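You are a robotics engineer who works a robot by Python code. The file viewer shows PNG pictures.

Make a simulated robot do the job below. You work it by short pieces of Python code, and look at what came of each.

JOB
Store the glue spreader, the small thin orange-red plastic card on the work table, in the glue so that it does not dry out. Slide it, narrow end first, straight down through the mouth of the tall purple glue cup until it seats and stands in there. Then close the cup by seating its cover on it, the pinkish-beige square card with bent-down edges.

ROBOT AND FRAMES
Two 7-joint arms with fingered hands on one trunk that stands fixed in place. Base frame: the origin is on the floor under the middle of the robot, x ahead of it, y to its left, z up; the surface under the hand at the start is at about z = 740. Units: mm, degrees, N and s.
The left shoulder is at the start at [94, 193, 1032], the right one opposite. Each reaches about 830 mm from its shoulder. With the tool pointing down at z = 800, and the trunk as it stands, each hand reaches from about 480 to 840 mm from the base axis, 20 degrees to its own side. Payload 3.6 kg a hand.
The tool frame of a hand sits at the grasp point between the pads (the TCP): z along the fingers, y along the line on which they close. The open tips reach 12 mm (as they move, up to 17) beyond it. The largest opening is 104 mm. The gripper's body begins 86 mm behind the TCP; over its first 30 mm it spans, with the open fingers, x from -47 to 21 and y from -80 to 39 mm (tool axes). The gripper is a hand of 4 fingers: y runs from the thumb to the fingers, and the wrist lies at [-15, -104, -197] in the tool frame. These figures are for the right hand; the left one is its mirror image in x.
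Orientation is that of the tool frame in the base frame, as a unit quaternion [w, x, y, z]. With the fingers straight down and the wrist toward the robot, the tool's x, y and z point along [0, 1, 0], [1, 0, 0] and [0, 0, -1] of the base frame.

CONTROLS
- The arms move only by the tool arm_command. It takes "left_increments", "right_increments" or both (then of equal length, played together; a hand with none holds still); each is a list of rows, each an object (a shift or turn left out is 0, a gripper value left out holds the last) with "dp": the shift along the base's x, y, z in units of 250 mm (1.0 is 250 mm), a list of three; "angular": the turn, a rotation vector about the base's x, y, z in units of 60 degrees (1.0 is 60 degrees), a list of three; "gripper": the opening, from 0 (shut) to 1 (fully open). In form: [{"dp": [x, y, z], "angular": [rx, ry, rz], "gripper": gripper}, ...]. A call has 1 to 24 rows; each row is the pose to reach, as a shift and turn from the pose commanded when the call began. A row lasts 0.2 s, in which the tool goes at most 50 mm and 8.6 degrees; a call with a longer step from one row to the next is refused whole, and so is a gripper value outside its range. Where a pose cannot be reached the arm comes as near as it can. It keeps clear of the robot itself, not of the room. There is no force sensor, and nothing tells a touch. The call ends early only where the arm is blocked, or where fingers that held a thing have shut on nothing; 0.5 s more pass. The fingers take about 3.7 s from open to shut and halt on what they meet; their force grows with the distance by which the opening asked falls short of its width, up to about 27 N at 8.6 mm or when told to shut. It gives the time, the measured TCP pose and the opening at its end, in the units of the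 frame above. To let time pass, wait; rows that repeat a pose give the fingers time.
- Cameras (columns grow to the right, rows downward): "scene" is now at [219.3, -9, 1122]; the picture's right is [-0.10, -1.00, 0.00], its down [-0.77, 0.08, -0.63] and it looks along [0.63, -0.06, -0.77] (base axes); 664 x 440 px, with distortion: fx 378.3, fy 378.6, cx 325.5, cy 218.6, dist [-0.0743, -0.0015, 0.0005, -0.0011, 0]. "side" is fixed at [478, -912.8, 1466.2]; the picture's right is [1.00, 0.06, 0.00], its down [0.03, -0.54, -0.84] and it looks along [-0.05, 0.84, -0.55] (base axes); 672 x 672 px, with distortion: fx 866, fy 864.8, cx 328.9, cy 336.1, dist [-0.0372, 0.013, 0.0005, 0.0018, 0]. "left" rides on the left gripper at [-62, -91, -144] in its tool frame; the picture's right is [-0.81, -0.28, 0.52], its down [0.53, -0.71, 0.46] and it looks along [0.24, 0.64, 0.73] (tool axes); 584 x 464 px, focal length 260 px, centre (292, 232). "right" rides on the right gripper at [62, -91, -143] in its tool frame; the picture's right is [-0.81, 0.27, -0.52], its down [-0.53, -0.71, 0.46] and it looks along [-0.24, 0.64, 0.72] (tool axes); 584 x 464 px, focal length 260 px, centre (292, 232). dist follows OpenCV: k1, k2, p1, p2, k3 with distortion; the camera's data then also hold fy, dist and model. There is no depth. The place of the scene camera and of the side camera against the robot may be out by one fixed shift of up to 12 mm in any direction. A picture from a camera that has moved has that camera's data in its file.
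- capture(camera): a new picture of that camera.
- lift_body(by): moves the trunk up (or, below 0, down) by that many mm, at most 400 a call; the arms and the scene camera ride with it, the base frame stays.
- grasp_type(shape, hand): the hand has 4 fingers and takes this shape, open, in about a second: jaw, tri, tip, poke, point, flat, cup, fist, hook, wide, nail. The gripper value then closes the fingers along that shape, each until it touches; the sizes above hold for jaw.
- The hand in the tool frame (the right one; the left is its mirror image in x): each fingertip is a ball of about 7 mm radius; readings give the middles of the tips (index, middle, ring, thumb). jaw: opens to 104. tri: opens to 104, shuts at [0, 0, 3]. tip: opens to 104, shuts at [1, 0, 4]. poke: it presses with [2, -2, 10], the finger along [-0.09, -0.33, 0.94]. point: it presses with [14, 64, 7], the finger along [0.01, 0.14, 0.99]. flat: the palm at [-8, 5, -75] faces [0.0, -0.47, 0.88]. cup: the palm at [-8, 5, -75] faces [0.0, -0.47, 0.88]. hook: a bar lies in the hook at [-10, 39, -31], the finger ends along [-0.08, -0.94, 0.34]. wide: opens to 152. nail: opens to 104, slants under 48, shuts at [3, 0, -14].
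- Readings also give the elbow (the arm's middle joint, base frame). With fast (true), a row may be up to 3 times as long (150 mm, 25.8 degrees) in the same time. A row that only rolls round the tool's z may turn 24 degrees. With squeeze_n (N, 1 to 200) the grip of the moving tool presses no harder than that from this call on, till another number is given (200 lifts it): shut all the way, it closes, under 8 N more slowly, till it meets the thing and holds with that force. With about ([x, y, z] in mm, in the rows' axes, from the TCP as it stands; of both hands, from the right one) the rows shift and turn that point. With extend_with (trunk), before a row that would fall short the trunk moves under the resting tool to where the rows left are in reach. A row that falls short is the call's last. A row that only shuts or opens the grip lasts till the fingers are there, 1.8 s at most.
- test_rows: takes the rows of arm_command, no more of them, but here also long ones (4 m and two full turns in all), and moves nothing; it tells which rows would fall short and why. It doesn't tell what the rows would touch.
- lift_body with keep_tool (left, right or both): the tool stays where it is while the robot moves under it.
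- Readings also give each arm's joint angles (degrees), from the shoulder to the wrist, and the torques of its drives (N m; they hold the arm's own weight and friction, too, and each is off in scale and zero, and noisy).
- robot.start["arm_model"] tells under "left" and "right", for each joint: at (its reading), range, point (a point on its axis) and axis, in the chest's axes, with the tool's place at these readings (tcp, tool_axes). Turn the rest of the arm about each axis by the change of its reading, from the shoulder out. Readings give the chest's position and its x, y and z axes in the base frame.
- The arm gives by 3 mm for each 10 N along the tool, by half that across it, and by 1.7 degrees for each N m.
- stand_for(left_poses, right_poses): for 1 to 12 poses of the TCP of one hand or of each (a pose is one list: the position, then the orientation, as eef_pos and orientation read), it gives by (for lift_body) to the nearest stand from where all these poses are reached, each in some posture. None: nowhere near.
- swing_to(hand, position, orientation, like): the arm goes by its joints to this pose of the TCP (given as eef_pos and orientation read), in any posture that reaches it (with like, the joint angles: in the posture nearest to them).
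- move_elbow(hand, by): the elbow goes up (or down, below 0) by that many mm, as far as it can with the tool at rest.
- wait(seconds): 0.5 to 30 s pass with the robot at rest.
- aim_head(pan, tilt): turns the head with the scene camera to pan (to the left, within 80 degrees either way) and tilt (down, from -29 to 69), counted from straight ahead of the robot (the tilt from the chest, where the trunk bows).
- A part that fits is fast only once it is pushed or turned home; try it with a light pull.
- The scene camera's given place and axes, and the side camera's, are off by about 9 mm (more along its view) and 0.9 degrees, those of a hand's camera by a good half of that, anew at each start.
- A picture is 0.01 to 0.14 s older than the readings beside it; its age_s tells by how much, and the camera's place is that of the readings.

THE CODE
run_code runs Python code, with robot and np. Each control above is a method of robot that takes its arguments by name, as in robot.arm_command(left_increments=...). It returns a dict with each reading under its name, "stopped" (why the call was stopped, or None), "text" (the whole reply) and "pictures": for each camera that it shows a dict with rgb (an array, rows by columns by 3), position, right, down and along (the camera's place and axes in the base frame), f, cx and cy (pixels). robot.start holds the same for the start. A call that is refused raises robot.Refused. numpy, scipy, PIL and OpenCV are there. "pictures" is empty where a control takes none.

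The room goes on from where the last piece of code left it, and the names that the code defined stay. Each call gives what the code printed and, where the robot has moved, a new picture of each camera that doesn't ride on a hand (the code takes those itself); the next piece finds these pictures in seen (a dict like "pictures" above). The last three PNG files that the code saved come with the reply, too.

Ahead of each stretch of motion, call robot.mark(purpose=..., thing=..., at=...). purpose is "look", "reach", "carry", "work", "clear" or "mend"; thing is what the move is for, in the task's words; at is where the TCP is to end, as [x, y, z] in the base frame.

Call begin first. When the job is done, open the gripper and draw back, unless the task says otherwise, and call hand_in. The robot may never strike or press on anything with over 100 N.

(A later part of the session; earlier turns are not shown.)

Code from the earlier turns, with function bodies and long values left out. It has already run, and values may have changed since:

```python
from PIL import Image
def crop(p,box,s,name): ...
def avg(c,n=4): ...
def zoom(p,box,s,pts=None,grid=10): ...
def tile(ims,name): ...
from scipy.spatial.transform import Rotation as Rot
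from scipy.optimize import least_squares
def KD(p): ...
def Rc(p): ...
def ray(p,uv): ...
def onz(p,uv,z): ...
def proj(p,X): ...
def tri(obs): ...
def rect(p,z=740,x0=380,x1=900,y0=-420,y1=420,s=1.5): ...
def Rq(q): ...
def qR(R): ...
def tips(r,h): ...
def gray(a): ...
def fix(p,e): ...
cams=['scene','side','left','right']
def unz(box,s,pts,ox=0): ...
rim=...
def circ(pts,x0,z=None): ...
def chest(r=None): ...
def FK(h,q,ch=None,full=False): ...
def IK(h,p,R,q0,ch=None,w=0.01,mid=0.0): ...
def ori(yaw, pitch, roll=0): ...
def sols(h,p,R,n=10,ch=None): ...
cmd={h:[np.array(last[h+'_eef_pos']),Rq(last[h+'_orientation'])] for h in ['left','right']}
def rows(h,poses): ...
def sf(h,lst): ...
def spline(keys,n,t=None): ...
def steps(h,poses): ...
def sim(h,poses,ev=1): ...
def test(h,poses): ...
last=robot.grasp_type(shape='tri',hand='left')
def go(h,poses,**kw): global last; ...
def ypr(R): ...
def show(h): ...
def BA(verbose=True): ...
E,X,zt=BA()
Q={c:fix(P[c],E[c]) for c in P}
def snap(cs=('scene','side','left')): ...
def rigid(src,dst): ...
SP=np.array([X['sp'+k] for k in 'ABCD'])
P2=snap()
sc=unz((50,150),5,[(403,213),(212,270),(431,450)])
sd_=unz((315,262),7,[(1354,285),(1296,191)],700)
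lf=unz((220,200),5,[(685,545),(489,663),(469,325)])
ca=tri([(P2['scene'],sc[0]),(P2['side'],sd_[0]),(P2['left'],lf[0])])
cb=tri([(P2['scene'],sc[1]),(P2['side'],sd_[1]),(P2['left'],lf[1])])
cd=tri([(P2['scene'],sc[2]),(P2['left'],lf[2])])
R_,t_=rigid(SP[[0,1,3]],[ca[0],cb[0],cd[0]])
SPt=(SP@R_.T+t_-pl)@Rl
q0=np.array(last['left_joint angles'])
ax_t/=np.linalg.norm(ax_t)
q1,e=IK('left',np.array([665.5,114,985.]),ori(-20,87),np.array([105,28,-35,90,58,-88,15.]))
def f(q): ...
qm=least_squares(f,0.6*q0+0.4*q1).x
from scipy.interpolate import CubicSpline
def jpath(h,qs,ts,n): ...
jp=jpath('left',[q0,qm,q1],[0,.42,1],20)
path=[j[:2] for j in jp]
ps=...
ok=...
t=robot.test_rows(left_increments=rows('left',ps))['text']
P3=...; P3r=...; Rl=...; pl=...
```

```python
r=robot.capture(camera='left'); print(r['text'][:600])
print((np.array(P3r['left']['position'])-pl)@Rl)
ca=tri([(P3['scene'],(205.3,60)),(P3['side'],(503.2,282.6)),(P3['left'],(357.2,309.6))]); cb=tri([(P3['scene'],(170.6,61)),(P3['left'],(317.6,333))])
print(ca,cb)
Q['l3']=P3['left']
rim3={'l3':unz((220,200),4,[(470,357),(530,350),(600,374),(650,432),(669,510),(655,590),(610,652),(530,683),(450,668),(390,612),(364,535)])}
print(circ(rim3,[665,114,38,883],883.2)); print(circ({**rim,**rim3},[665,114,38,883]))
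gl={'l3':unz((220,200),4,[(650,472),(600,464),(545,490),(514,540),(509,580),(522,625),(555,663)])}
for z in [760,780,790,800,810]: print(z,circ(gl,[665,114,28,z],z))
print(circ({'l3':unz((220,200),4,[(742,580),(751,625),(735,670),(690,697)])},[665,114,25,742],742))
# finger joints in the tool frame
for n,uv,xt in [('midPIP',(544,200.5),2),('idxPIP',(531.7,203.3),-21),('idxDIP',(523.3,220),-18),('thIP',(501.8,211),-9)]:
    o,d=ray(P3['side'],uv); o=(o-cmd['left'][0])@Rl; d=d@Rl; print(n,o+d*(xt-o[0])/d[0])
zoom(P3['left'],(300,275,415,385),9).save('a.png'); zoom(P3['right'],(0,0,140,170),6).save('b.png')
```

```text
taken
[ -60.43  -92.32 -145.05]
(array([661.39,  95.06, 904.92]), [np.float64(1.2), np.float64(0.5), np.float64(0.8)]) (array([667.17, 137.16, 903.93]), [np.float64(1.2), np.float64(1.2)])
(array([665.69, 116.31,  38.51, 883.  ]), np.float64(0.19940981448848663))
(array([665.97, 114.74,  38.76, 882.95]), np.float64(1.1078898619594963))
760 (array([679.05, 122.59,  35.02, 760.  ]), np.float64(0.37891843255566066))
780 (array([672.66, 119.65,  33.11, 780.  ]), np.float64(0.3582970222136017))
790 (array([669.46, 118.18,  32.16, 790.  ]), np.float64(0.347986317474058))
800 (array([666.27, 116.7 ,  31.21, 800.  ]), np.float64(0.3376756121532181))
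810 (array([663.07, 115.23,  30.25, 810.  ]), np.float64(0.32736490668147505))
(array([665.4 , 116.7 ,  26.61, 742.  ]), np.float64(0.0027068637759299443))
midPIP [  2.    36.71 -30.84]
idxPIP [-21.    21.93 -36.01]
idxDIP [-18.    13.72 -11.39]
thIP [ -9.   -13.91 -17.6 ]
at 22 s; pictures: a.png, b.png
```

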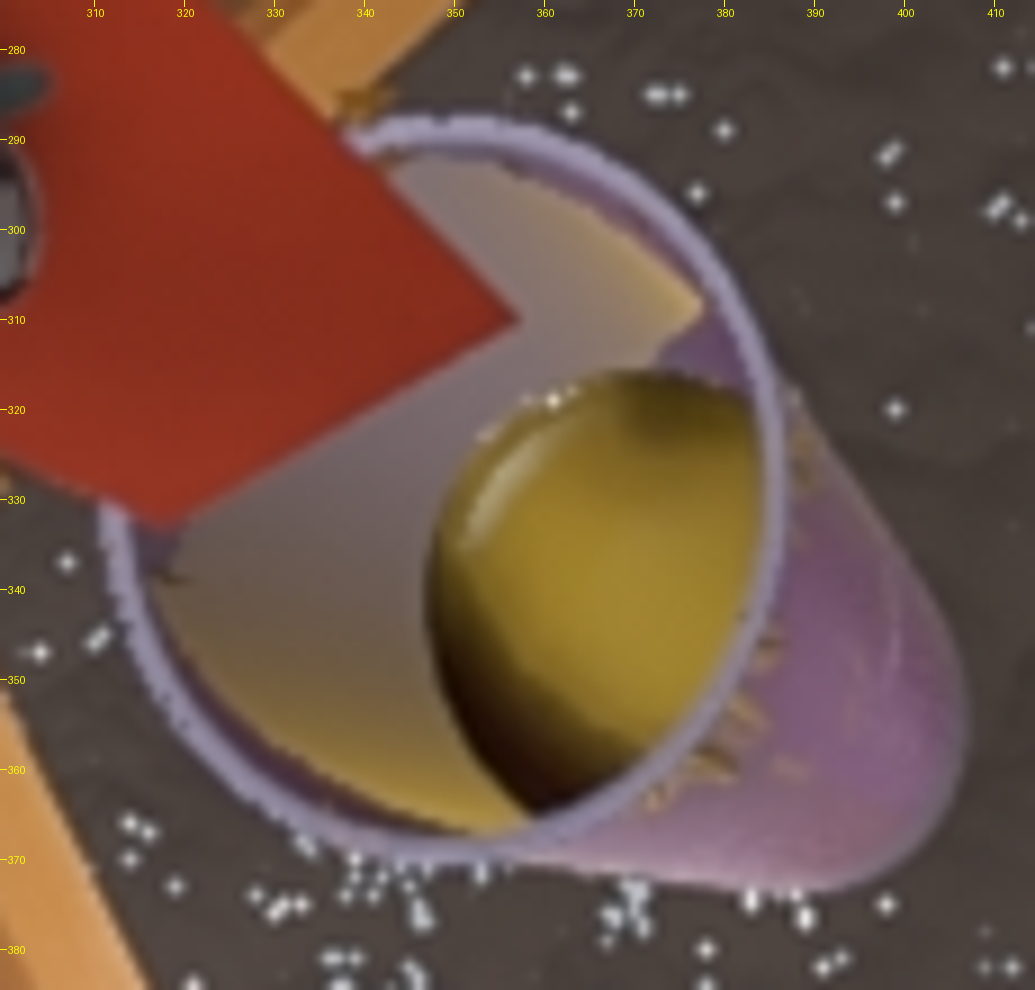

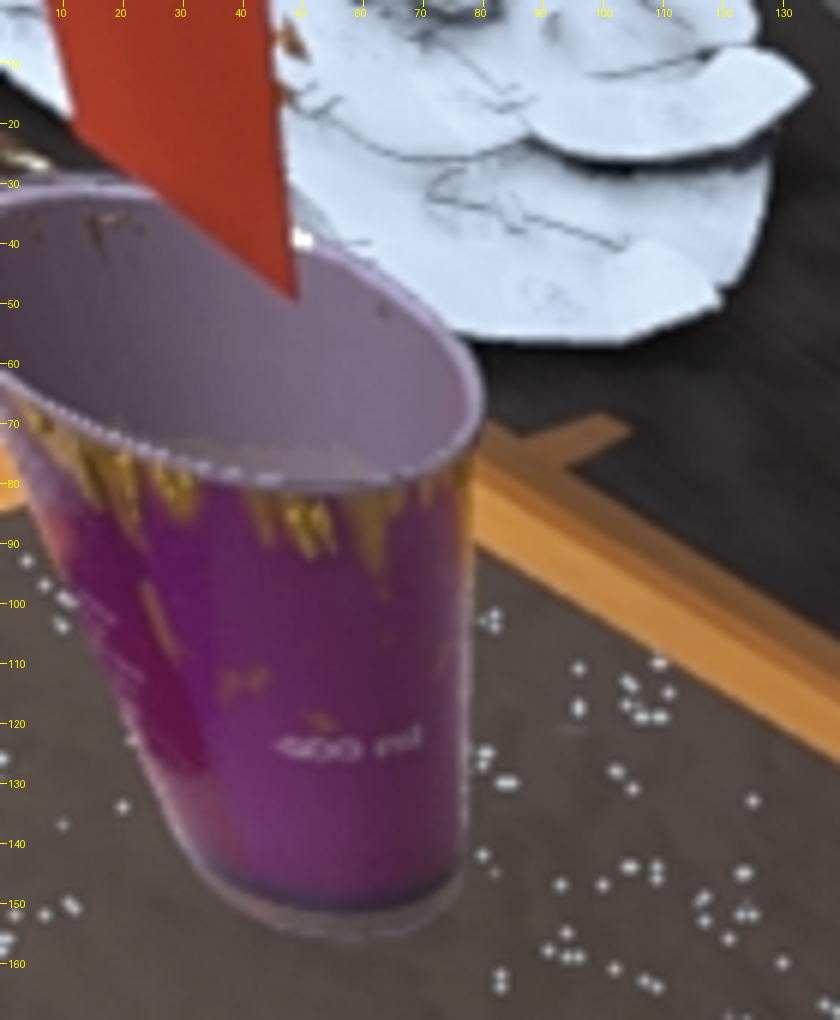

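```python
ps=spline([[665.5,114,985,-10,87,0],[664.5,114,950,-10,86.5,0],[662,113.8,900,-10,86,0],[661.3,113.8,882,-10,86,0]],9,[0,3,6.5,9])
t=robot.test_rows(left_increments=rows('left',ps))['text']; print(t)
robot.mark(purpose='carry',thing='glue spreader',at=[661.3,113.8,872])
r=go('left',ps)
P4=snap(cams)
tile([zoom(P4['side'],(450,200,570,395),5),zoom(P4['scene'],(130,0,260,190),5)],'a.png')
tile([zoom(P4['left'],(200,180,440,420),4,grid=20),zoom(P4['right'],(0,0,110,170),5)],'b.png')
```

```text
every row is in reach
left fingertips at the last pose, as now bent (base frame): [[667.0, 105.0, 878.0], [670.0, 122.0, 878.0], [658.0, 140.0, 946.0], [658.0, 115.0, 878.0]]
t 24.5 pos [661.6, 114.3, 881.5] cmd [661.3 113.8 882. ] rot err [ 0.21  0.24 -0.06] gap 0.1 
 tips [[-8.3, 5.9, 3.9], [9.0, 5.5, 4.3], [25.0, -4.0, -65.1], [-0.1, -6.0, 2.8]] 
 [[666.2, 105.1, 878.0], [668.9, 122.2, 877.6], [657.8, 140.2, 946.3], [655.9, 115.2, 878.3]] 
 q [92.5, 15.9, -25.9, 92.0, 27.0, -96.8, 18.9] tau [16.76, 0.63, 3.72, 3.02, -0.27, 0.81, -0.03] elb [360.7, 265.8, 886.0] chest [78.0, -0.5, 1043.3]
at 25 s; pictures: scene, side, a.png, b.png
```

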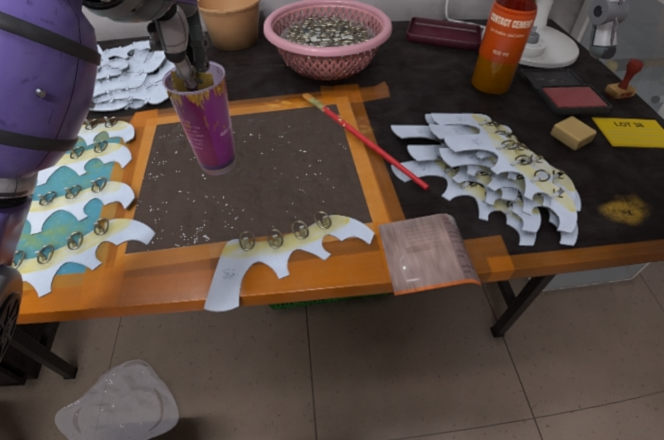

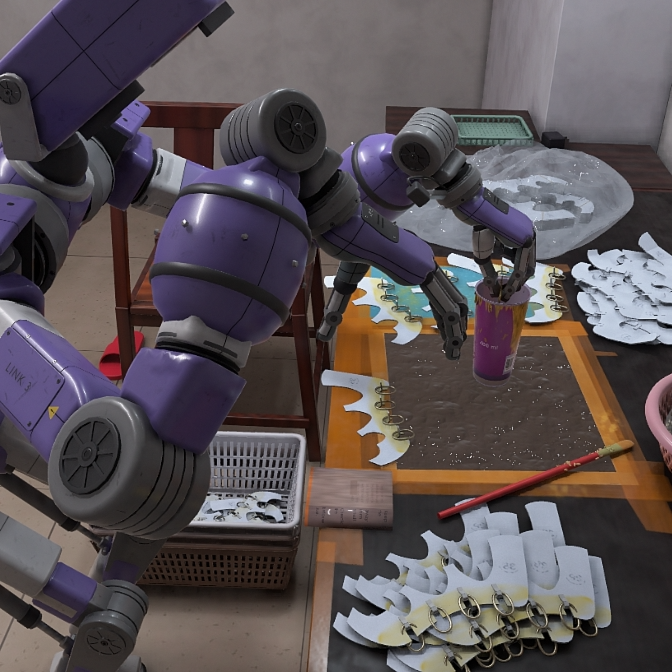

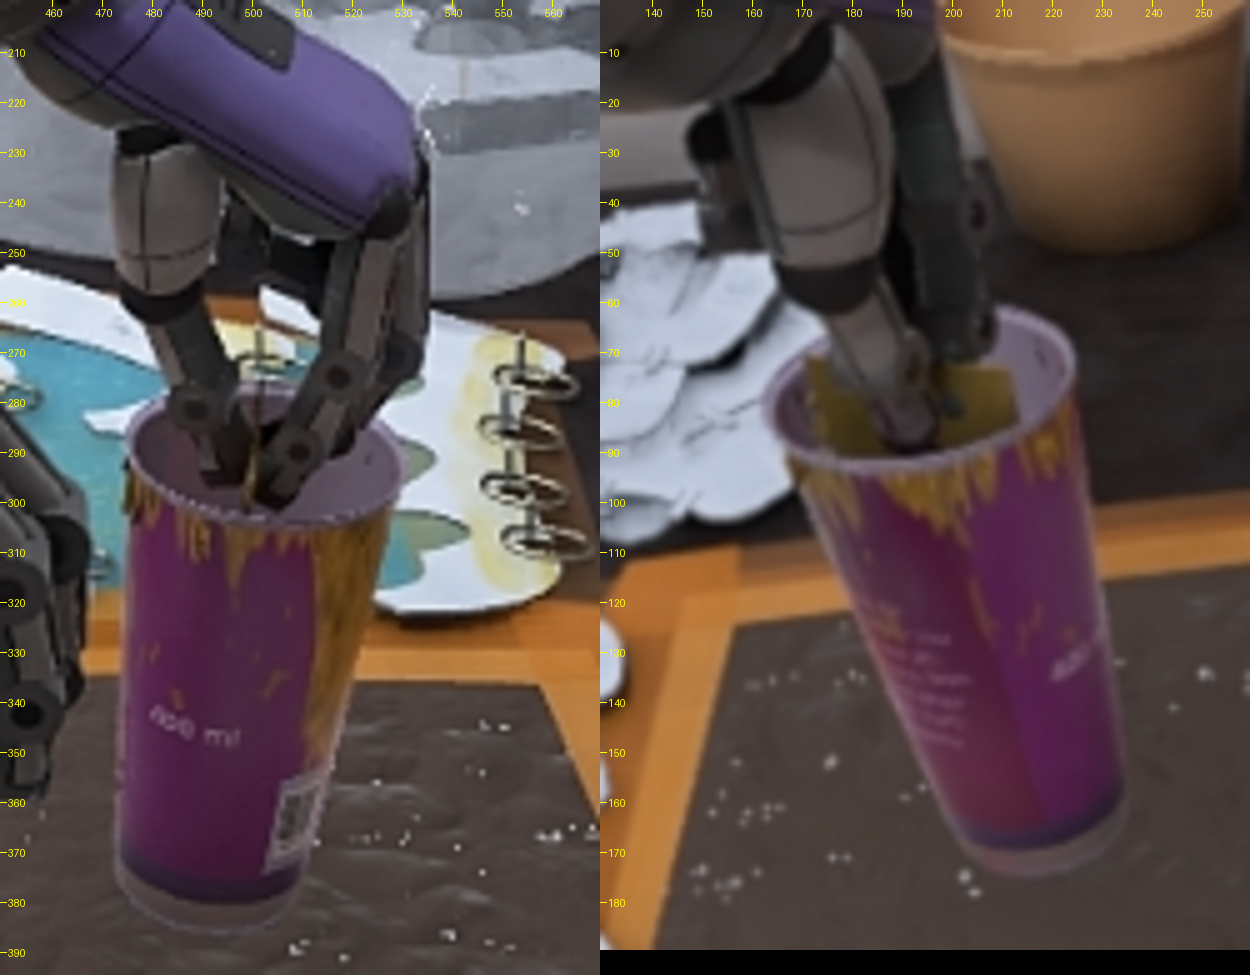

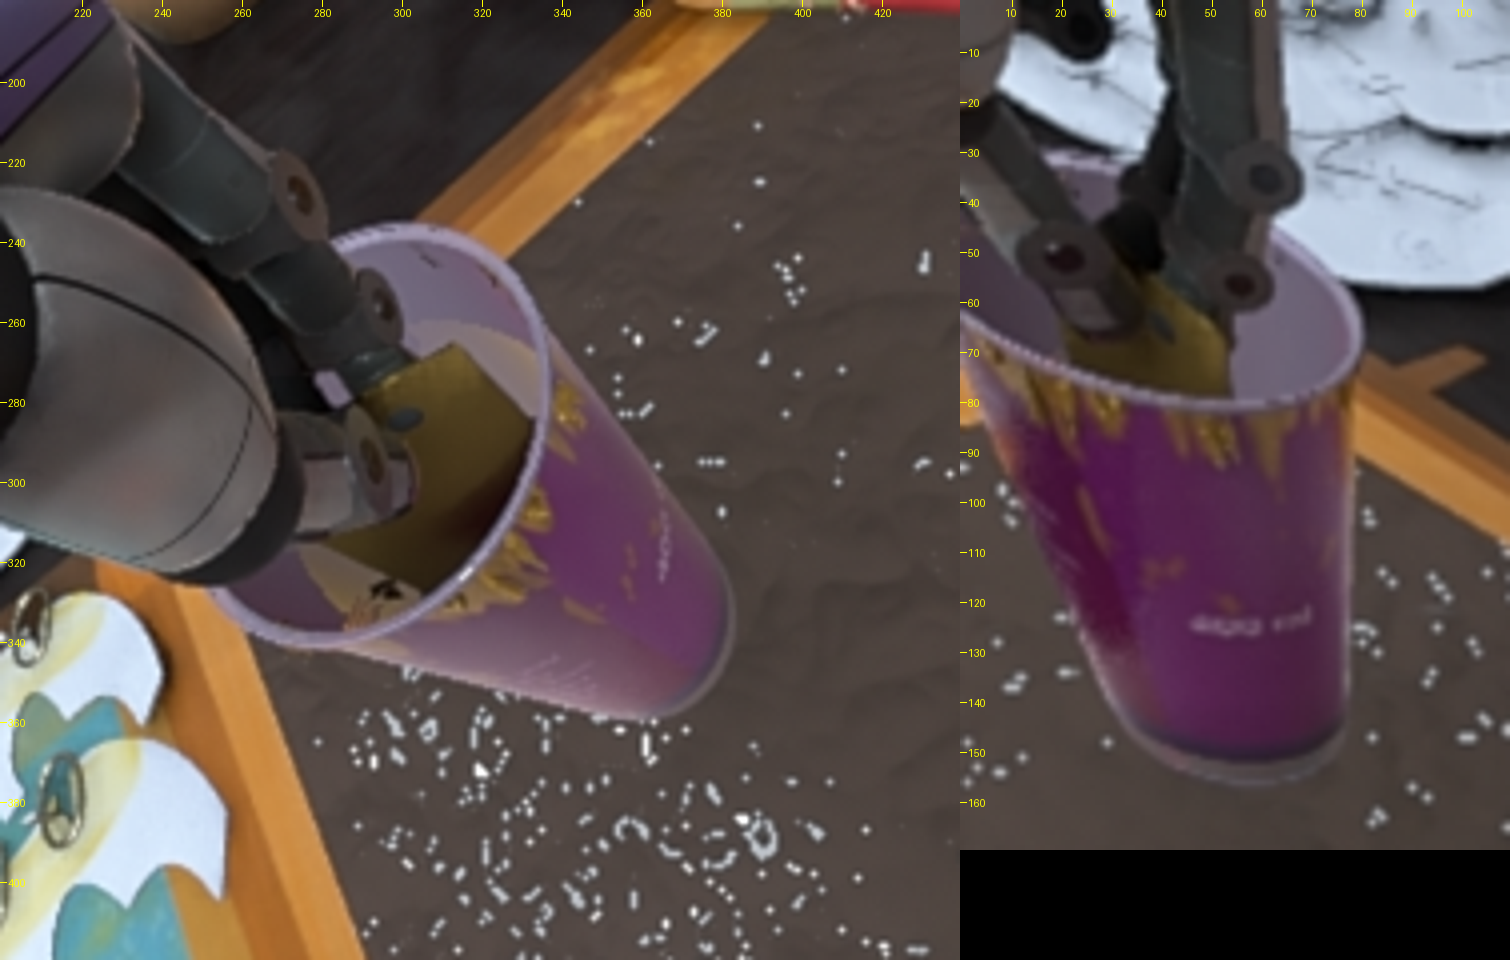

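```python
Q['l4']=P4['left']
x,_=circ({'l4':unz((200,180),4,[(335,236),(410,221),(480,241),(530,300),(552,390),(535,500),(480,582),(400,636),(320,649),(250,628)])},[665,114,38,883],883); print(x,_)
dD=onz(P4['left'],(313,264.7),882+6.7); print(dD, cmd['left'][0]+SPt@cmd['left'][1].T)
R=cmd['left'][1]
def prof(p,R,op=0):
    segs={'mid':([18,23.6+op,-2],[21,42.5+op*.8,-26]),'mid2':([1,23.6+op,-2],[2,42.5+op*.8,-26]),'idx':([-18,19.5+op,-8],[-21,29+op,-34]),'th':([9,-22-op/2,-8],[9,-24-op/2,-24]),'th2':([-9,-22-op/2,-8],[-9,-24-op/2,-24])}
    o={}
    for k,(a,b) in segs.items():
        a=p+R@a;b=p+R@b; c=a+(b-a)*(883-a[2])/(b[2]-a[2]); o[k]=round(float(np.hypot(c[0]-665.8,c[1]-114.5)),1)
    return o
for p in [(661,113,872),(660,113,869),(659,113,867)]: print(p,prof(np.array(p),R),prof(np.array(p),R,4))
```

```text
[667.22 115.02  38.89 883.  ] 0.7908615577014889
[660.83  91.22 888.7 ] [[660.62  92.36 802.53]
 [666.89 135.01 800.72]
 [665.82 139.69 892.49]
 [658.68  89.69 888.85]]
(661, 113, 872) {'mid': 29.1, 'mid2': 24.0, 'idx': 25.3, 'th': 28.7, 'th2': 30.1} {'mid': 32.1, 'mid2': 27.5, 'idx': 27.8, 'th': 30.6, 'th2': 32.0}
(660, 113, 869) {'mid': 30.1, 'mid2': 25.0, 'idx': 25.7, 'th': 30.2, 'th2': 31.6} {'mid': 33.0, 'mid2': 28.5, 'idx': 28.1, 'th': 32.1, 'th2': 33.5}
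(659, 113, 867) {'mid': 30.4, 'mid2': 25.4, 'idx': 25.8, 'th': 31.5, 'th2': 33.0} {'mid': 33.3, 'mid2': 28.8, 'idx': 28.1, 'th': 33.4, 'th2': 34.8}
at 25 s; pictures: none, as the robot has not moved
```

```python
robot.mark(purpose='carry',thing='glue spreader',at=[660.5,113.3,869])
r=go('left',[([661,113.6,877],R),([660.7,113.4,872.5],R),([660.5,113.3,869],R)])
robot.mark(purpose='clear',thing='glue spreader',at=[660.5,113.3,869])
r=go('left',[([660.5,113.3,869],R,8)])
P4=snap(cams)
tile([zoom(P4['side'],(450,200,570,395),5),zoom(P4['scene'],(130,0,260,190),5)],'a.png')
tile([zoom(P4['left'],(200,180,440,420),4,grid=20),zoom(P4['right'],(0,0,110,170),5)],'b.png')
```

```text
t 25.4 pos [661.5, 113.9, 868.9] cmd [660.5 113.3 869. ] rot err [0.13 0.33 0.1 ] gap 0.1 
 tips [[-8.3, 5.9, 3.9], [9.0, 5.5, 4.3], [25.0, -4.0, -65.1], [-0.1, -6.0, 2.8]] 
 [[666.1, 104.7, 865.4], [668.7, 121.8, 865.0], [657.8, 139.8, 933.6], [655.8, 114.8, 865.7]] 
 q [90.9, 16.0, -26.2, 92.3, 26.4, -95.4, 19.0] tau [16.31, 0.84, 3.76, 3.91, -0.32, 0.83, 0.03] elb [357.7, 265.9, 876.3] chest [78.0, -0.5, 1043.2]
t 26.9 pos [661.5, 113.7, 869.1] cmd [660.5 113.3 869. ] rot err [0.13 0.33 0.1 ] gap 6.4 
 tips [[-8.3, 11.5, 4.1], [9.2, 9.5, 4.4], [25.4, -6.6, -58.3], [-0.2, -10.9, 2.8]] 
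 [[671.6, 103.5, 865.7], [672.7, 121.1, 865.3], [655.7, 140.4, 926.9], [650.9, 115.3, 865.6]] 
 q [90.9, 16.0, -26.2, 92.3, 26.4, -95.4, 19.0] tau [17.08, 1.14, 3.87, 3.39, -0.19, 0.61, -0.05] elb [357.7, 265.9, 876.3] chest [78.0, -0.5, 1043.3]
at 27 s; pictures: scene, side, a.png, b.png
```

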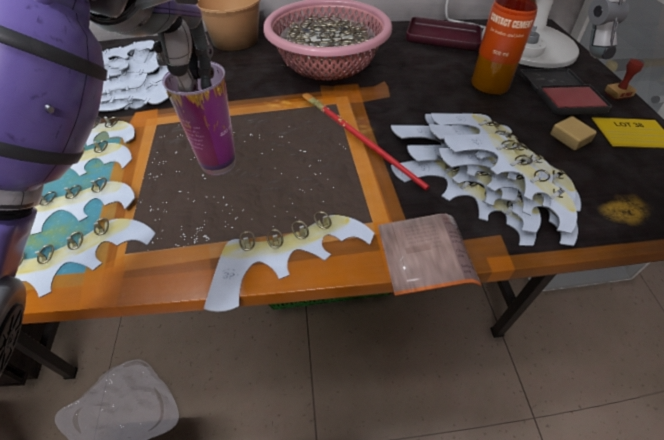

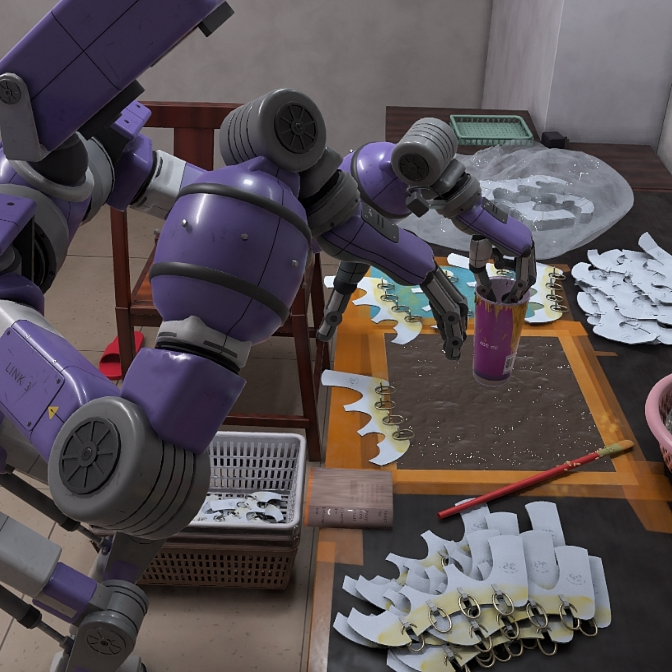

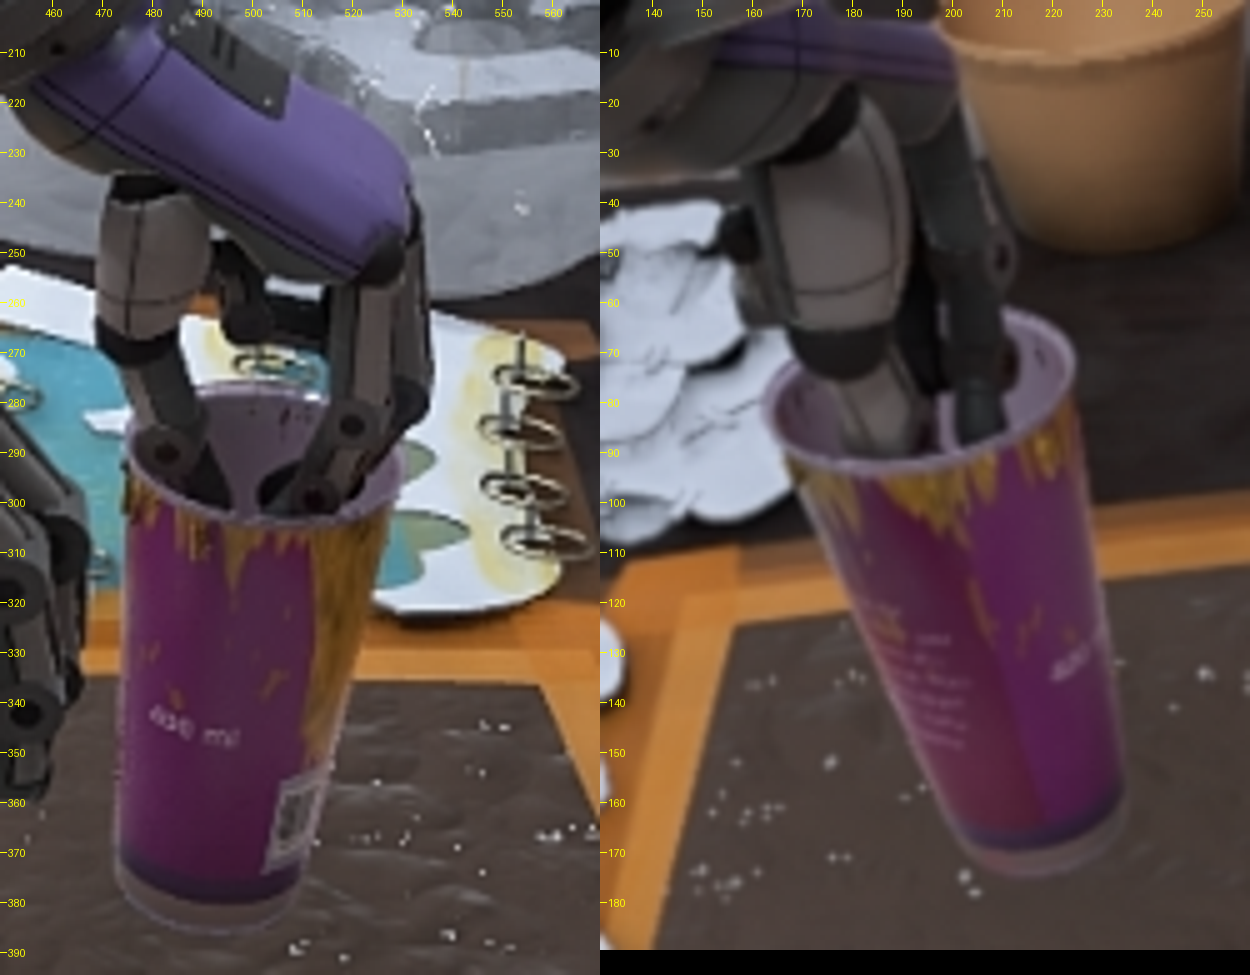

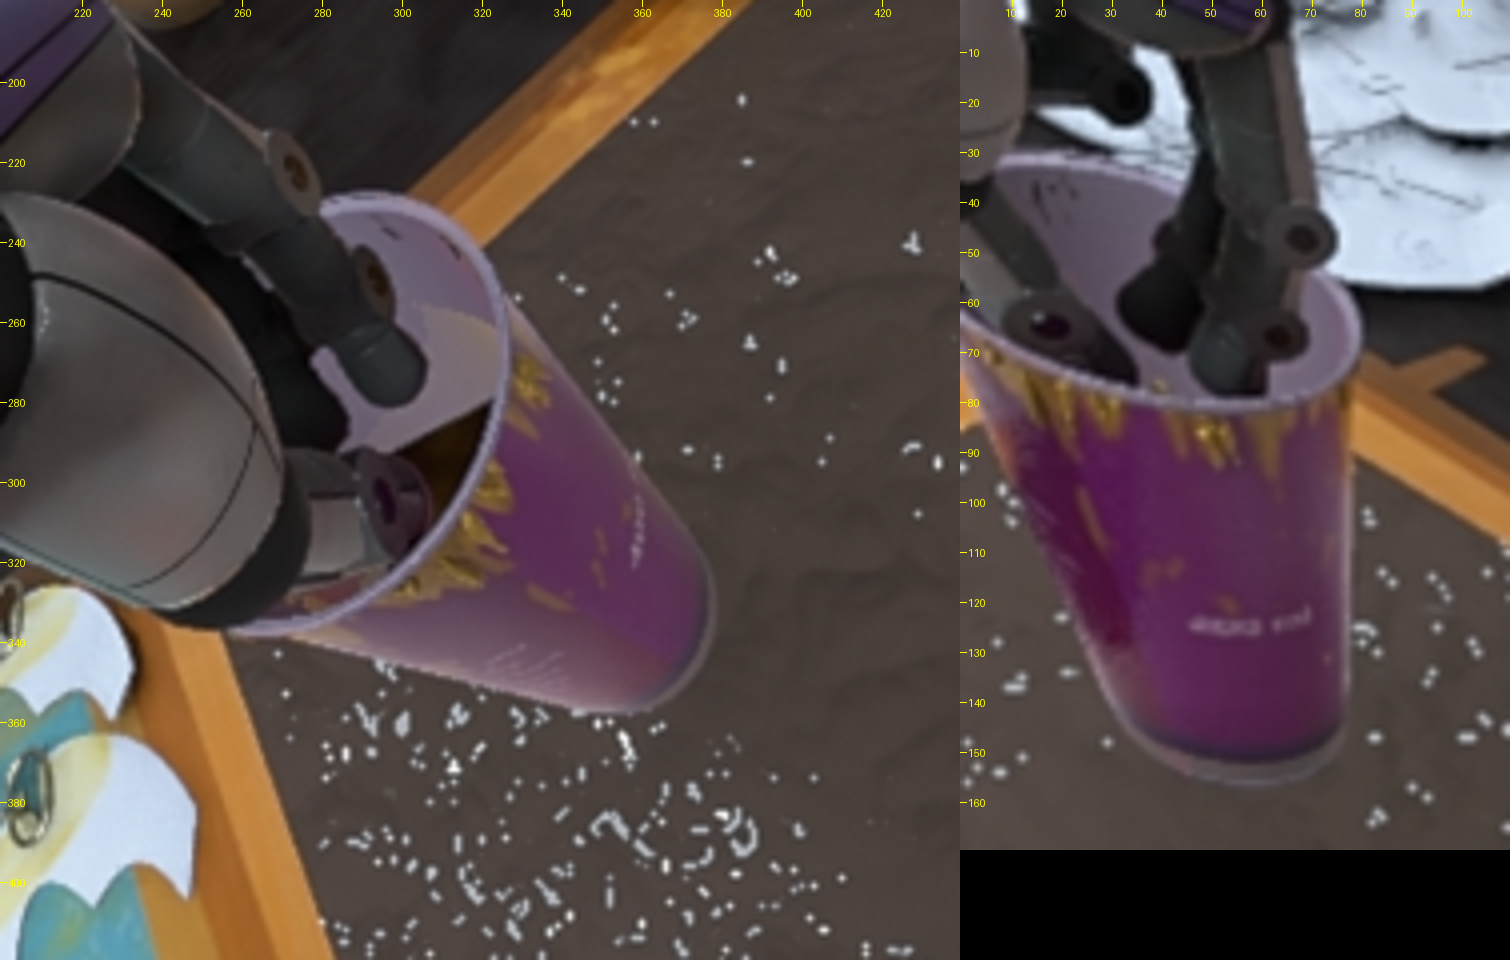

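```python
L4=P4['left']
ps=spline([[660.5,113.3,869,-10,86,0,8],[661,114,915,-10,86,0,8],[675,165,985,-10,86,0,35]],8,[0,3,8])
test('left',ps)
robot.mark(purpose='clear',thing='glue spreader',at=[675,165,985])
r=go('left',ps)
P5=snap(['left'])
c=proj(P5['left'],[666,114,860])[0].astype(int); box=(c[0]-60,c[1]-60,c[0]+60,c[1]+60); print(box)
zoom(P5['left'],box,8).save('a.png')
```

```text
(np.float64(21.085003067388268), np.float64(0.0)) every row is in reach
left fingertips at the last pose, as now bent (base frame): [[686.0, 155.0, 981.0], [688.0, 172.0, 981.0], [670.0, 192.0, 1042.0], [665.0, 167.0, 981.0]]
t 29.0 pos [677.4, 166.9, 984.6] cmd [675. 165. 985.] rot err [0.1 0.  0.1] gap 33.6 
 tips [[-8.8, 23.9, 4.4], [9.8, 24.5, 5.1], [25.3, -6.8, -54.5], [0.0, -24.7, 4.0]] 
 [[699.7, 154.1, 981.9], [703.5, 172.3, 981.2], [671.3, 193.5, 1038.5], [653.4, 171.1, 978.9]] 
 q [106.7, 17.7, -21.0, 82.5, 32.5, -103.0, 11.9] tau [17.22, 1.09, 3.37, 3.16, -0.27, 0.86, 0.06] elb [385.0, 278.3, 956.7] chest [78.0, -0.5, 1043.2]
(np.int64(342), np.int64(251), np.int64(462), np.int64(371))
at 29 s; pictures: scene, side, a.png
```

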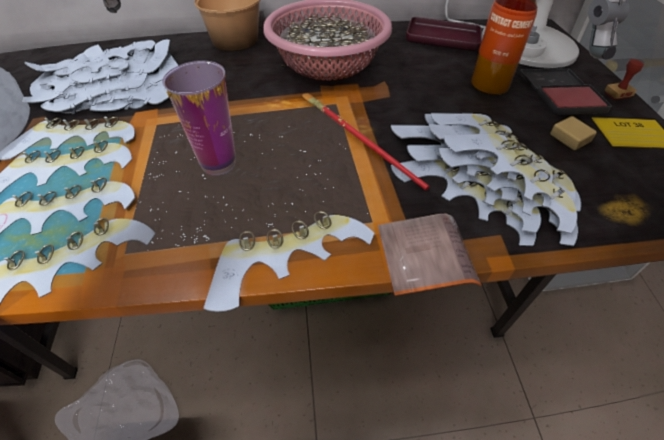

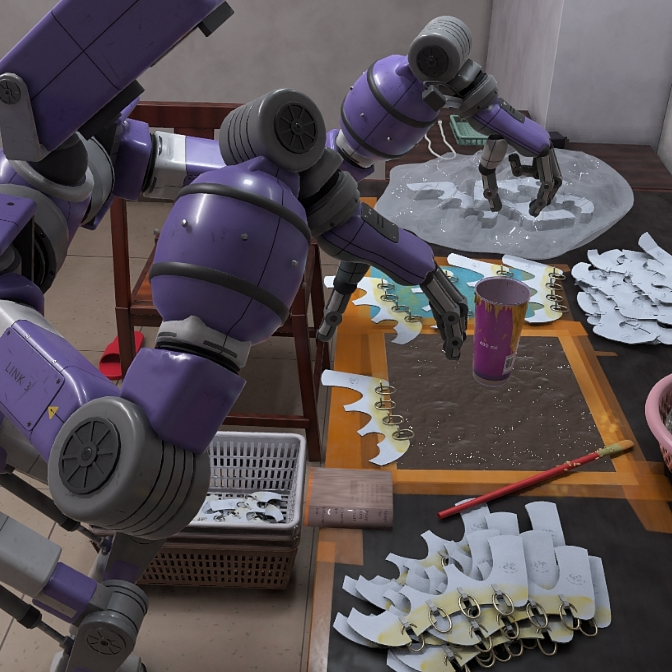

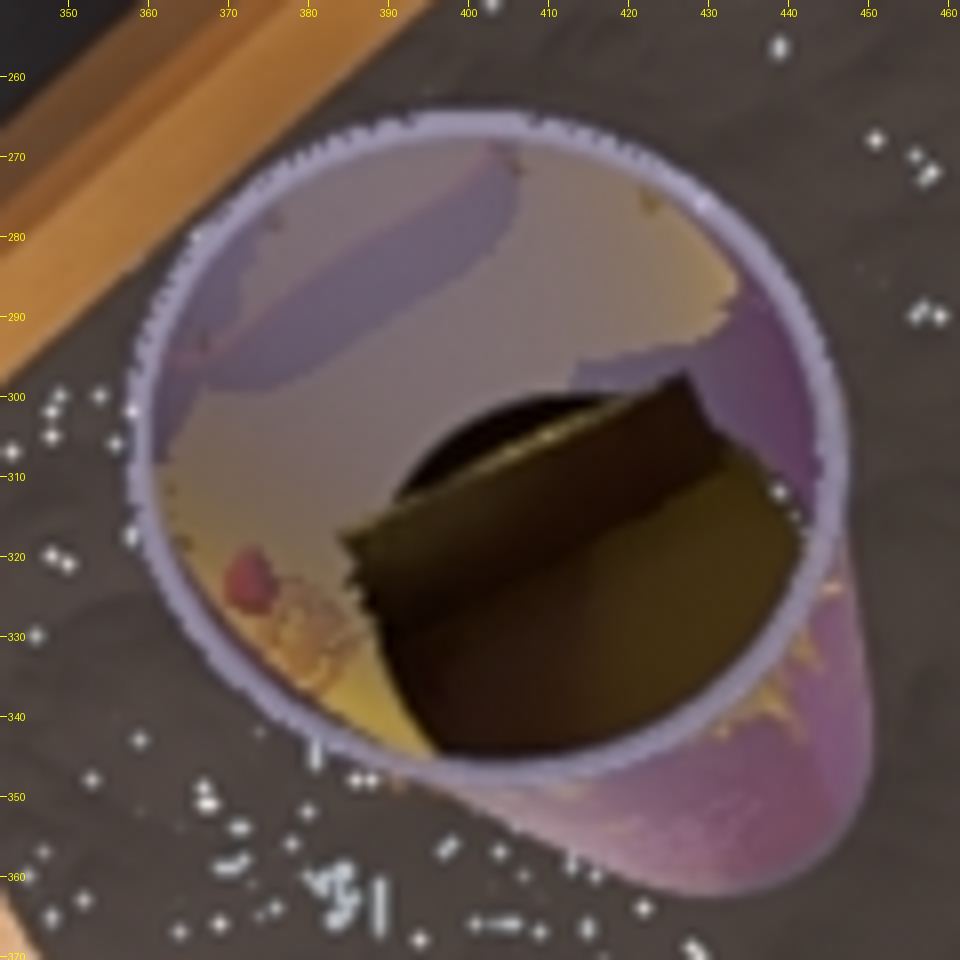

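```python
e1,e2=unz((200,180),4,[(410,448),(490,403)]); o,d1=ray(L4,e1); _,d2=ray(L4,e2); n=np.cross(d1,d2)
cs=[]
for uv in unz(box,8,[(337,534),(688,371)]):
    o2,d=ray(P5['left'],uv); cs.append(o2+d*((o-o2)@n)/(d@n)); print(cs[-1],[onz(P5['left'],uv,z) for z in (830,836)])
print(np.linalg.norm(cs[0]-cs[1]))
print([onz(P5['left'],uv,802) for uv in unz(box,8,[(400,630),(730,463)])])
Q['l5']=P5['left']
print(circ({'l5':unz(box,8,[(126,450),(170,280),(300,150),(480,109),(680,170),(800,310),(850,480),(790,650),(650,755),(500,785),(300,735),(160,590)])},[665,114,38,883],883))
im=zoom(P5['left'],box,8); Image.fromarray((255*(np.array(im)/255.)**0.5).astype(np.uint8)).save('a.png')
```

```text
[683.83 133.19 829.13] [array([683.49, 133.14, 830.  ]), array([681.12, 132.83, 836.  ])]
[672.46  84.25 832.48] [array([673.35,  83.96, 830.  ]), array([671.2 ,  84.65, 836.  ])]
50.357175772124954
[array([678.45, 135.9 , 802.  ]), array([670.43,  85.55, 802.  ])]
(array([664.86, 112.43,  38.06, 883.  ]), np.float64(0.35060736637799533))
at 29 s; pictures: a.png
```

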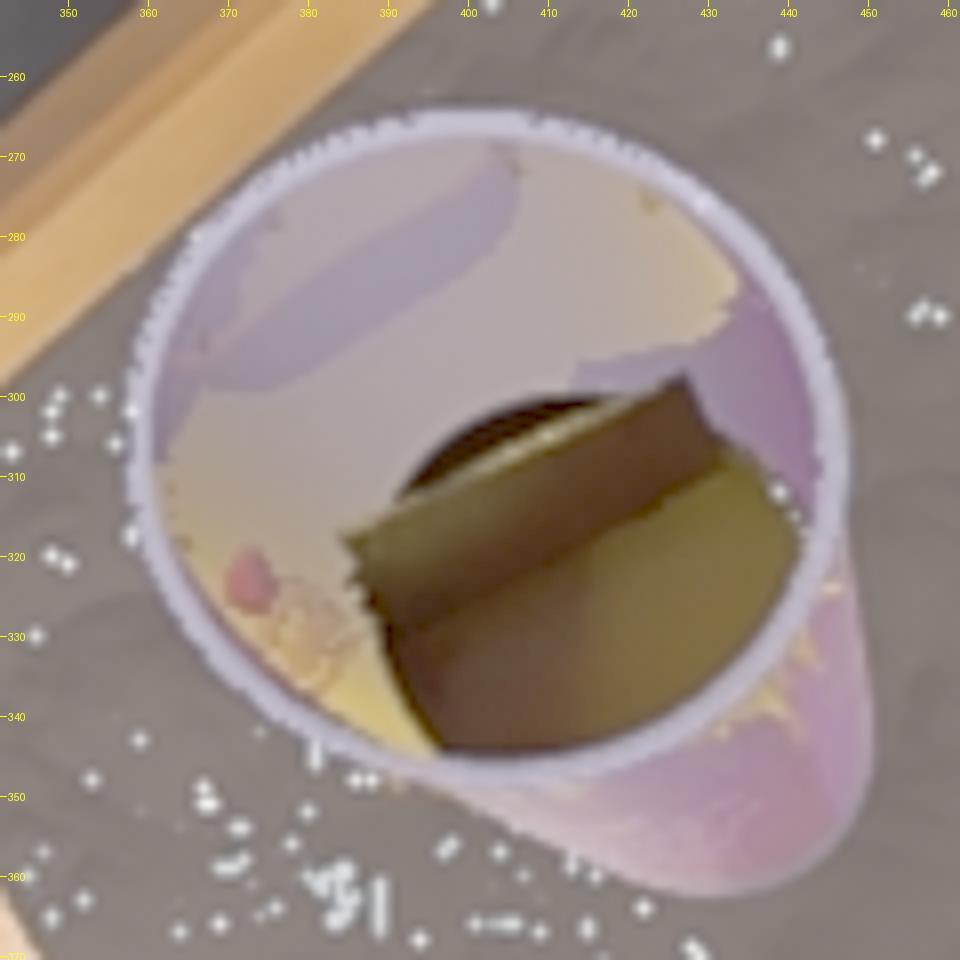

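```python
for uv in unz((365,200),6,[(178,574),(250,562),(330,546),(420,529),(520,511),(600,498),(640,496),(670,504),(697,519)]):
    o,d=ray(Q['scene'],uv); print((o+d*(422.2-o[0])/d[0])[1:],end=' ')
print()
for my,mx in [(-20,560),(-10,560),(-30,560),(0,560)]:
    ps=spline([[504,-207.4,1011.4,0,90,0,104],[mx,-175,885,my,50,0,65],[445,-130,815,my*.6,20,-5,42],[402,-115,747,-1.5,10,-9.4,36]],18,[0,.42,.76,1])
    print(my); test('right',ps); sim('right',ps,3)
```

```text
[-98.42 741.2 ] [-111.8   742.97] [-126.49  745.94] [-143.06  748.84] [-161.56  751.65] [-176.55  753.31] [-184.6  752.4] [-191.85  748.01] [-199.53  740.83] 
-20
(np.float64(28.474191090442478), np.float64(7.147268830280769)) right hand would fall short: row 10, 11, 12, 13, 14, 15, 16, 17, 18 (row 10: joint 3, 5, 6 at its end (1 is at the shoulder); short by 12.0 mm and 3.0 degrees; another posture of the arm reaches the last pose; with extend_with the robot looks for a place from which the rows are in reach)
right fingertips at the last pose, as now bent (base frame): [[416.0, -100.0, 802.0], [417.0, -117.0, 805.0], [413.0, -134.0, 809.0], [394.0, -125.0, 689.0]]
3 [ 547. -197.  956.] [ 110.   52.  -52.  129. -138.  104. -112.] 0.0 [ 303. -423.  989.  392. -179. 1116.]
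6 [ 559. -183.  907.] [ 118.   51.  -84.  135. -163.  103.  -89.] 0.0 [ 311. -417. 1003.  372. -134. 1019.]
9 [ 547. -165.  867.] [ 152.   23. -145.  136. -163.  110.  -36.] 0.0 [ 369. -299. 1139.  338. -109.  923.]
12 [ 478. -141.  835.] [ 152.   14. -146.  139. -163.  114.  -34.] 89.7 [ 381. -255. 1142.  308.  -92.  914.]
15 [ 429. -124.  796.] [ 151.    7. -146.  140. -163.  114.  -34.] 162.4 [ 388. -215. 1139.  290.  -75.  905.]
18 [ 402. -115.  747.] [ 146.   -1. -146.  137. -163.  114.  -35.] 213.5 [ 395. -169. 1116.  276.  -52.  879.]
-10
(np.float64(28.474191090442478), np.float64(5.93866650438726)) right hand would fall short: row 8, 9, 10, 11, 12, 13, 14, 15, 16, 17, 18 (row 8: joint 3, 5 at its end (1 is at the shoulder); short by 13.0 mm and 5.0 degrees; another posture of the arm reaches the last pose; with extend_with the robot looks for a place from which the rows are in reach)
right fingertips at the last pose, as now bent (base frame): [[416.0, -100.0, 802.0], [417.0, -117.0, 805.0], [413.0, -134.0, 809.0], [394.0, -125.0, 689.0]]
3 [ 547. -197.  956.] [ 107.   54.  -49.  130. -135.   98. -117.] 0.0 [ 290. -433.  984.  391. -196. 1116.]
6 [ 559. -183.  907.] [ 114.   58.  -80.  137. -163.   90.  -95.] 0.1 [ 282. -442.  998.  367. -166. 1019.]
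9 [ 547. -165.  867.] [ 157.   22. -146.  138. -163.  103.  -37.] 31.2 [ 359. -297. 1163.  335. -112.  941.]
12 [ 478. -141.  835.] [ 154.   12. -146.  142. -163.  114.  -32.] 93.0 [ 379. -242. 1152.  295.  -89.  921.]
15 [ 429. -124.  796.] [ 152.    5. -146.  142. -163.  114.  -33.] 163.6 [ 385. -206. 1147.  282.  -74.  910.]
18 [ 402. -115.  747.] [ 146.   -1. -146.  137. -163.  114.  -35.] 213.5 [ 395. -169. 1116.  276.  -52.  879.]
-30
(np.float64(28.474191090442478), np.float64(8.800166697148994)) right hand would fall short: row 10, 11, 12, 13, 14, 15, 16, 17, 18 (row 10: joint 3, 6 at its end (1 is at the shoulder); short by 12.0 mm and 3.0 degrees; another posture of the arm reaches the last pose; with extend_with the robot looks for a place from which the rows are in reach)
right fingertips at the last pose, as now bent (base frame): [[416.0, -100.0, 802.0], [417.0, -117.0, 805.0], [413.0, -134.0, 809.0], [394.0, -125.0, 689.0]]
3 [ 547. -197.  956.] [ 113.   49.  -56.  128. -140.  109. -106.] 0.0 [ 315. -413.  995.  395. -163. 1116.]
6 [ 559. -183.  907.] [ 122.   44.  -88.  131. -160.  114.  -82.] 0.0 [ 337. -390. 1014.  383. -104. 1019.]
9 [ 547. -165.  867.] [ 152.   16. -141.  131. -148.  114.  -31.] 0.0 [ 379. -262. 1142.  351.  -74.  923.]
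12 [ 478. -141.  835.] [ 160.  -22. -146.  138. -115.  114.    2.] 69.4 [ 342.  -61. 1171.  257.  -22.  897.]
15 [ 429. -124.  796.] [ 161.  -22. -146.  142. -122.  114.   -0.] 135.9 [ 341.  -61. 1172.  241.  -36.  902.]
18 [ 402. -115.  747.] [ 158.  -22. -146.  143. -134.  114.   -8.] 203.5 [ 347.  -61. 1162.  232.  -39.  897.]
0
(np.float64(28.474191090442478), np.float64(5.553773454636583)) right hand would fall short: row 7, 8, 9, 10, 11, 12, 13, 14, 15, 16, 17, 18 (row 7: joint 5 at its end (1 is at the shoulder); short by 13.0 mm and 4.0 degrees; another posture of the arm reaches the last pose; with extend_with the robot looks for a place from which the rows are in reach)
right fingertips at the last pose, as now bent (base frame): [[416.0, -100.0, 802.0], [417.0, -117.0, 805.0], [413.0, -134.0, 809.0], [394.0, -125.0, 689.0]]
3 [ 547. -197.  956.] [ 105.   56.  -46.  129. -132.   92. -123.] 0.0 [ 279. -441.  980.  392. -212. 1116.]
6 [ 559. -183.  907.] [  91.   60.  -53.  138. -162.   79. -112.] 0.0 [ 248. -451.  943.  366. -198. 1019.]
9 [ 547. -165.  867.] [ 162.   24. -146.  140. -163.   94.  -40.] 63.7 [ 344. -304. 1184.  335. -116.  964.]
12 [ 478. -141.  835.] [ 155.    9. -146.  143. -163.  114.  -31.] 103.6 [ 379. -225. 1158.  287.  -84.  923.]
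15 [ 429. -124.  796.] [ 153.    3. -146.  143. -163.  114.  -32.] 166.2 [ 383. -195. 1153.  275.  -73.  914.]
18 [ 402. -115.  747.] [ 146.   -1. -146.  137. -163.  114.  -35.] 213.5 [ 395. -169. 1116.  276.  -52.  879.]
at 29 s; pictures: scene, side
```

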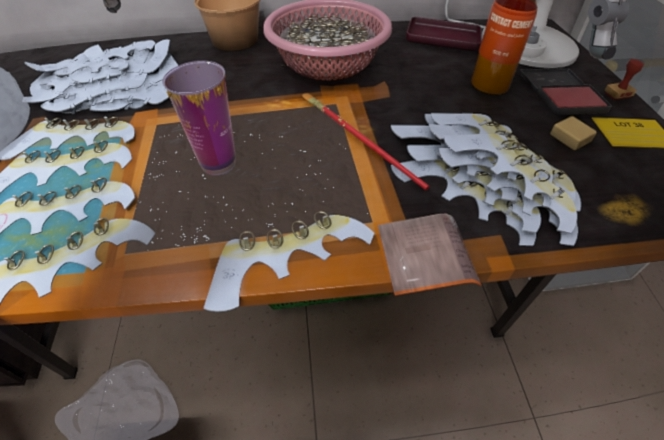

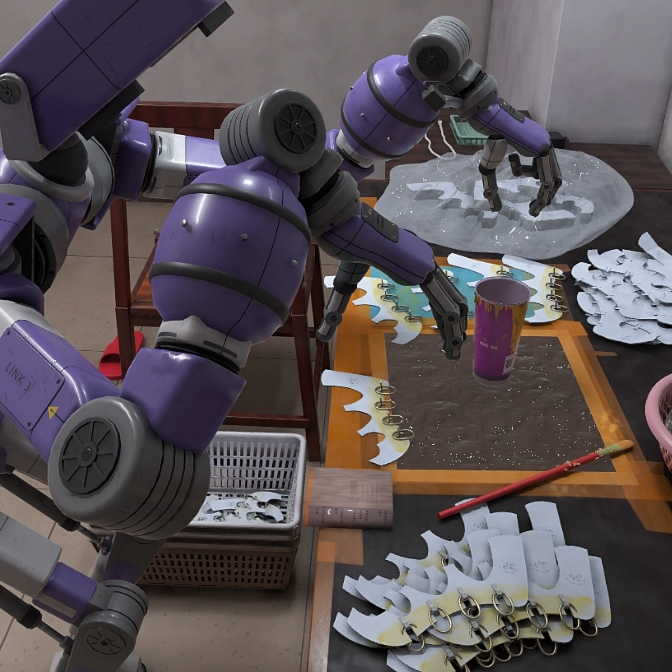

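```python
for my,mx,myy in [(30,520,-140),(45,510,-110),(55,500,-90)]:
    ps=spline([[504,-207.4,1011.4,0,90,0,104],[mx,myy,870,my,45,0,65],[435,(myy-115)/2,805,my*.6,18,-5,42],[402,-115,747,-1.5,10,-9.4,36]],22,[0,.45,.74,1])
    print(my); test('right',ps); sim('right',ps,2)
```

```text
30
(np.float64(20.66334908602544), np.float64(7.4110689796126525)) right hand would fall short: row 15, 16, 17, 18, 19, 20, 21, 22 (row 15: joint 5, 7 at its end (1 is at the shoulder); short by 17.0 mm and 4.0 degrees; another posture of the arm reaches the last pose; with extend_with the robot looks for a place from which the rows are in reach)
right fingertips at the last pose, as now bent (base frame): [[416.0, -100.0, 802.0], [417.0, -117.0, 805.0], [413.0, -134.0, 809.0], [394.0, -125.0, 689.0]]
2 [ 512. -189.  979.] [ 107.   56.  -39.  128. -115.   95. -133.] 0.0 [ 279. -443.  991.  382. -229. 1156.]
4 [ 517. -172.  948.] [  96.   63.  -38.  134. -122.   75. -137.] 0.0 [ 240. -464.  972.  369. -240. 1102.]
6 [ 519. -158.  920.] [  83.   69.  -38.  138. -132.   55. -137.] 0.0 [ 202. -479.  961.  359. -250. 1046.]
8 [ 520. -147.  893.] [  68.   72.  -36.  139. -150.   39. -130.] 0.0 [ 175. -484.  946.  351. -258.  989.]
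10 [ 520. -140.  869.] [  44.   62.  -20.  137. -163.   29. -135.] 0.0 [ 143. -463.  879.  342. -260.  933.]
12 [ 502. -135.  847.] [  25.   43.   -8.  137. -163.   19. -156.] 0.0 [  79. -405.  801.  315. -254.  875.]
14 [ 467. -132.  827.] [  12.   33.   -5.  136. -163.    2. -171.] 5.4 [  12. -361.  780.  274. -245.  821.]
16 [ 438. -128.  808.] [   5.   33.   -3.  132. -163.  -13. -171.] 42.0 [ -18. -364.  794.  252. -259.  787.]
18 [ 422. -124.  788.] [   2.   32.   -3.  128. -163.  -22. -171.] 74.8 [ -32. -358.  797.  240. -266.  759.]
20 [ 410. -120.  767.] [  -0.   30.   -3.  123. -163.  -29. -171.] 109.9 [ -44. -346.  795.  228. -270.  732.]
22 [ 402. -115.  747.] [  -2.   26.   -2.  119. -163.  -34. -171.] 144.5 [ -55. -328.  791.  215. -269.  707.]
45
(np.float64(22.894006992866018), np.float64(9.787058636883312)) right hand would fall short: row 16, 17, 18, 19, 20, 21, 22 (row 16: joint 5, 7 at its end (1 is at the shoulder); short by 8.0 mm and 3.0 degrees; another posture of the arm reaches the last pose; with extend_with the robot looks for a place from which the rows are in reach)
right fingertips at the last pose, as now bent (base frame): [[416.0, -100.0, 802.0], [417.0, -117.0, 805.0], [413.0, -134.0, 809.0], [394.0, -125.0, 689.0]]
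2 [ 507. -177.  979.] [ 106.   56.  -38.  128. -113.   93. -137.] 0.0 [ 280. -441.  988.  381. -229. 1156.]
4 [ 509. -150.  948.] [  94.   62.  -36.  133. -115.   71. -146.] 0.0 [ 244. -460.  965.  374. -241. 1102.]
6 [ 510. -128.  920.] [  82.   67.  -36.  135. -119.   49. -153.] 0.0 [ 210. -473.  951.  374. -253. 1046.]
8 [ 510. -115.  893.] [  72.   69.  -38.  133. -125.   29. -157.] 0.0 [ 186. -479.  942.  374. -264.  989.]
10 [ 510. -110.  869.] [  58.   68.  -35.  131. -136.   14. -156.] 0.0 [ 166. -477.  919.  369. -272.  933.]
12 [ 495. -110.  847.] [  35.   59.  -20.  131. -148.    4. -159.] 0.0 [ 119. -455.  862.  342. -271.  875.]
14 [ 464. -111.  827.] [  18.   46.  -12.  132. -157.   -6. -168.] 0.0 [  51. -413.  812.  295. -257.  819.]
16 [ 437. -112.  808.] [   9.   39.   -9.  130. -163.  -16. -171.] 19.9 [   6. -384.  799.  264. -253.  780.]
18 [ 422. -113.  788.] [   5.   36.   -7.  126. -163.  -24. -171.] 58.9 [ -13. -373.  799.  250. -262.  755.]
20 [ 410. -114.  767.] [   2.   32.   -5.  123. -163.  -30. -171.] 101.5 [ -34. -354.  795.  234. -268.  730.]
22 [ 402. -115.  747.] [  -2.   26.   -2.  119. -163.  -34. -171.] 144.5 [ -55. -328.  791.  215. -269.  707.]
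55
(np.float64(25.733469961750775), np.float64(11.493859061417865)) right hand would fall short: row 17, 18, 19, 20, 21, 22 (row 17: joint 5, 7 at its end (1 is at the shoulder); short by 11.0 mm and 4.0 degrees; another posture of the arm reaches the last pose; with extend_with the robot looks for a place from which the rows are in reach)
right fingertips at the last pose, as now bent (base frame): [[416.0, -100.0, 802.0], [417.0, -117.0, 805.0], [413.0, -134.0, 809.0], [394.0, -125.0, 689.0]]
2 [ 504. -169.  979.] [ 106.   56.  -37.  128. -111.   92. -140.] 0.0 [ 281. -440.  986.  382. -229. 1156.]
4 [ 503. -137.  948.] [  93.   61.  -35.  132. -111.   69. -153.] 0.0 [ 248. -457.  959.  380. -242. 1102.]
6 [ 503. -111.  920.] [  82.   64.  -35.  132. -109.   48. -166.] 0.0 [ 218. -467.  942.  386. -255. 1046.]
8 [501. -95. 893.] [ 107.   74.  -78.  130. -107.   15. -171.] 0.3 [ 204. -485. 1000.  392. -265.  989.]
10 [500. -90. 869.] [ 110.   74.  -93.  127. -114.   -4. -171.] 0.0 [ 203. -485.  998.  389. -274.  933.]
12 [486. -92. 847.] [  59.   70.  -48.  127. -129.   -9. -171.] 0.1 [ 161. -479.  922.  361. -276.  875.]
14 [460. -97. 827.] [  26.   56.  -22.  129. -148.  -13. -171.] 0.0 [  88. -445.  845.  313. -265.  819.]
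16 [ 437. -102.  808.] [  12.   42.  -14.  128. -163.  -19. -171.] 5.2 [  24. -396.  803.  272. -249.  775.]
18 [ 423. -106.  788.] [   7.   38.  -10.  125. -163.  -25. -171.] 48.2 [  -0. -383.  800.  257. -259.  752.]
20 [ 411. -110.  767.] [   3.   33.   -6.  122. -163.  -30. -171.] 95.8 [ -27. -360.  795.  239. -267.  729.]
22 [ 402. -115.  747.] [  -2.   26.   -2.  119. -163.  -34. -171.] 144.5 [ -55. -328.  791.  215. -269.  707.]
at 29 s; pictures: scene, side
```

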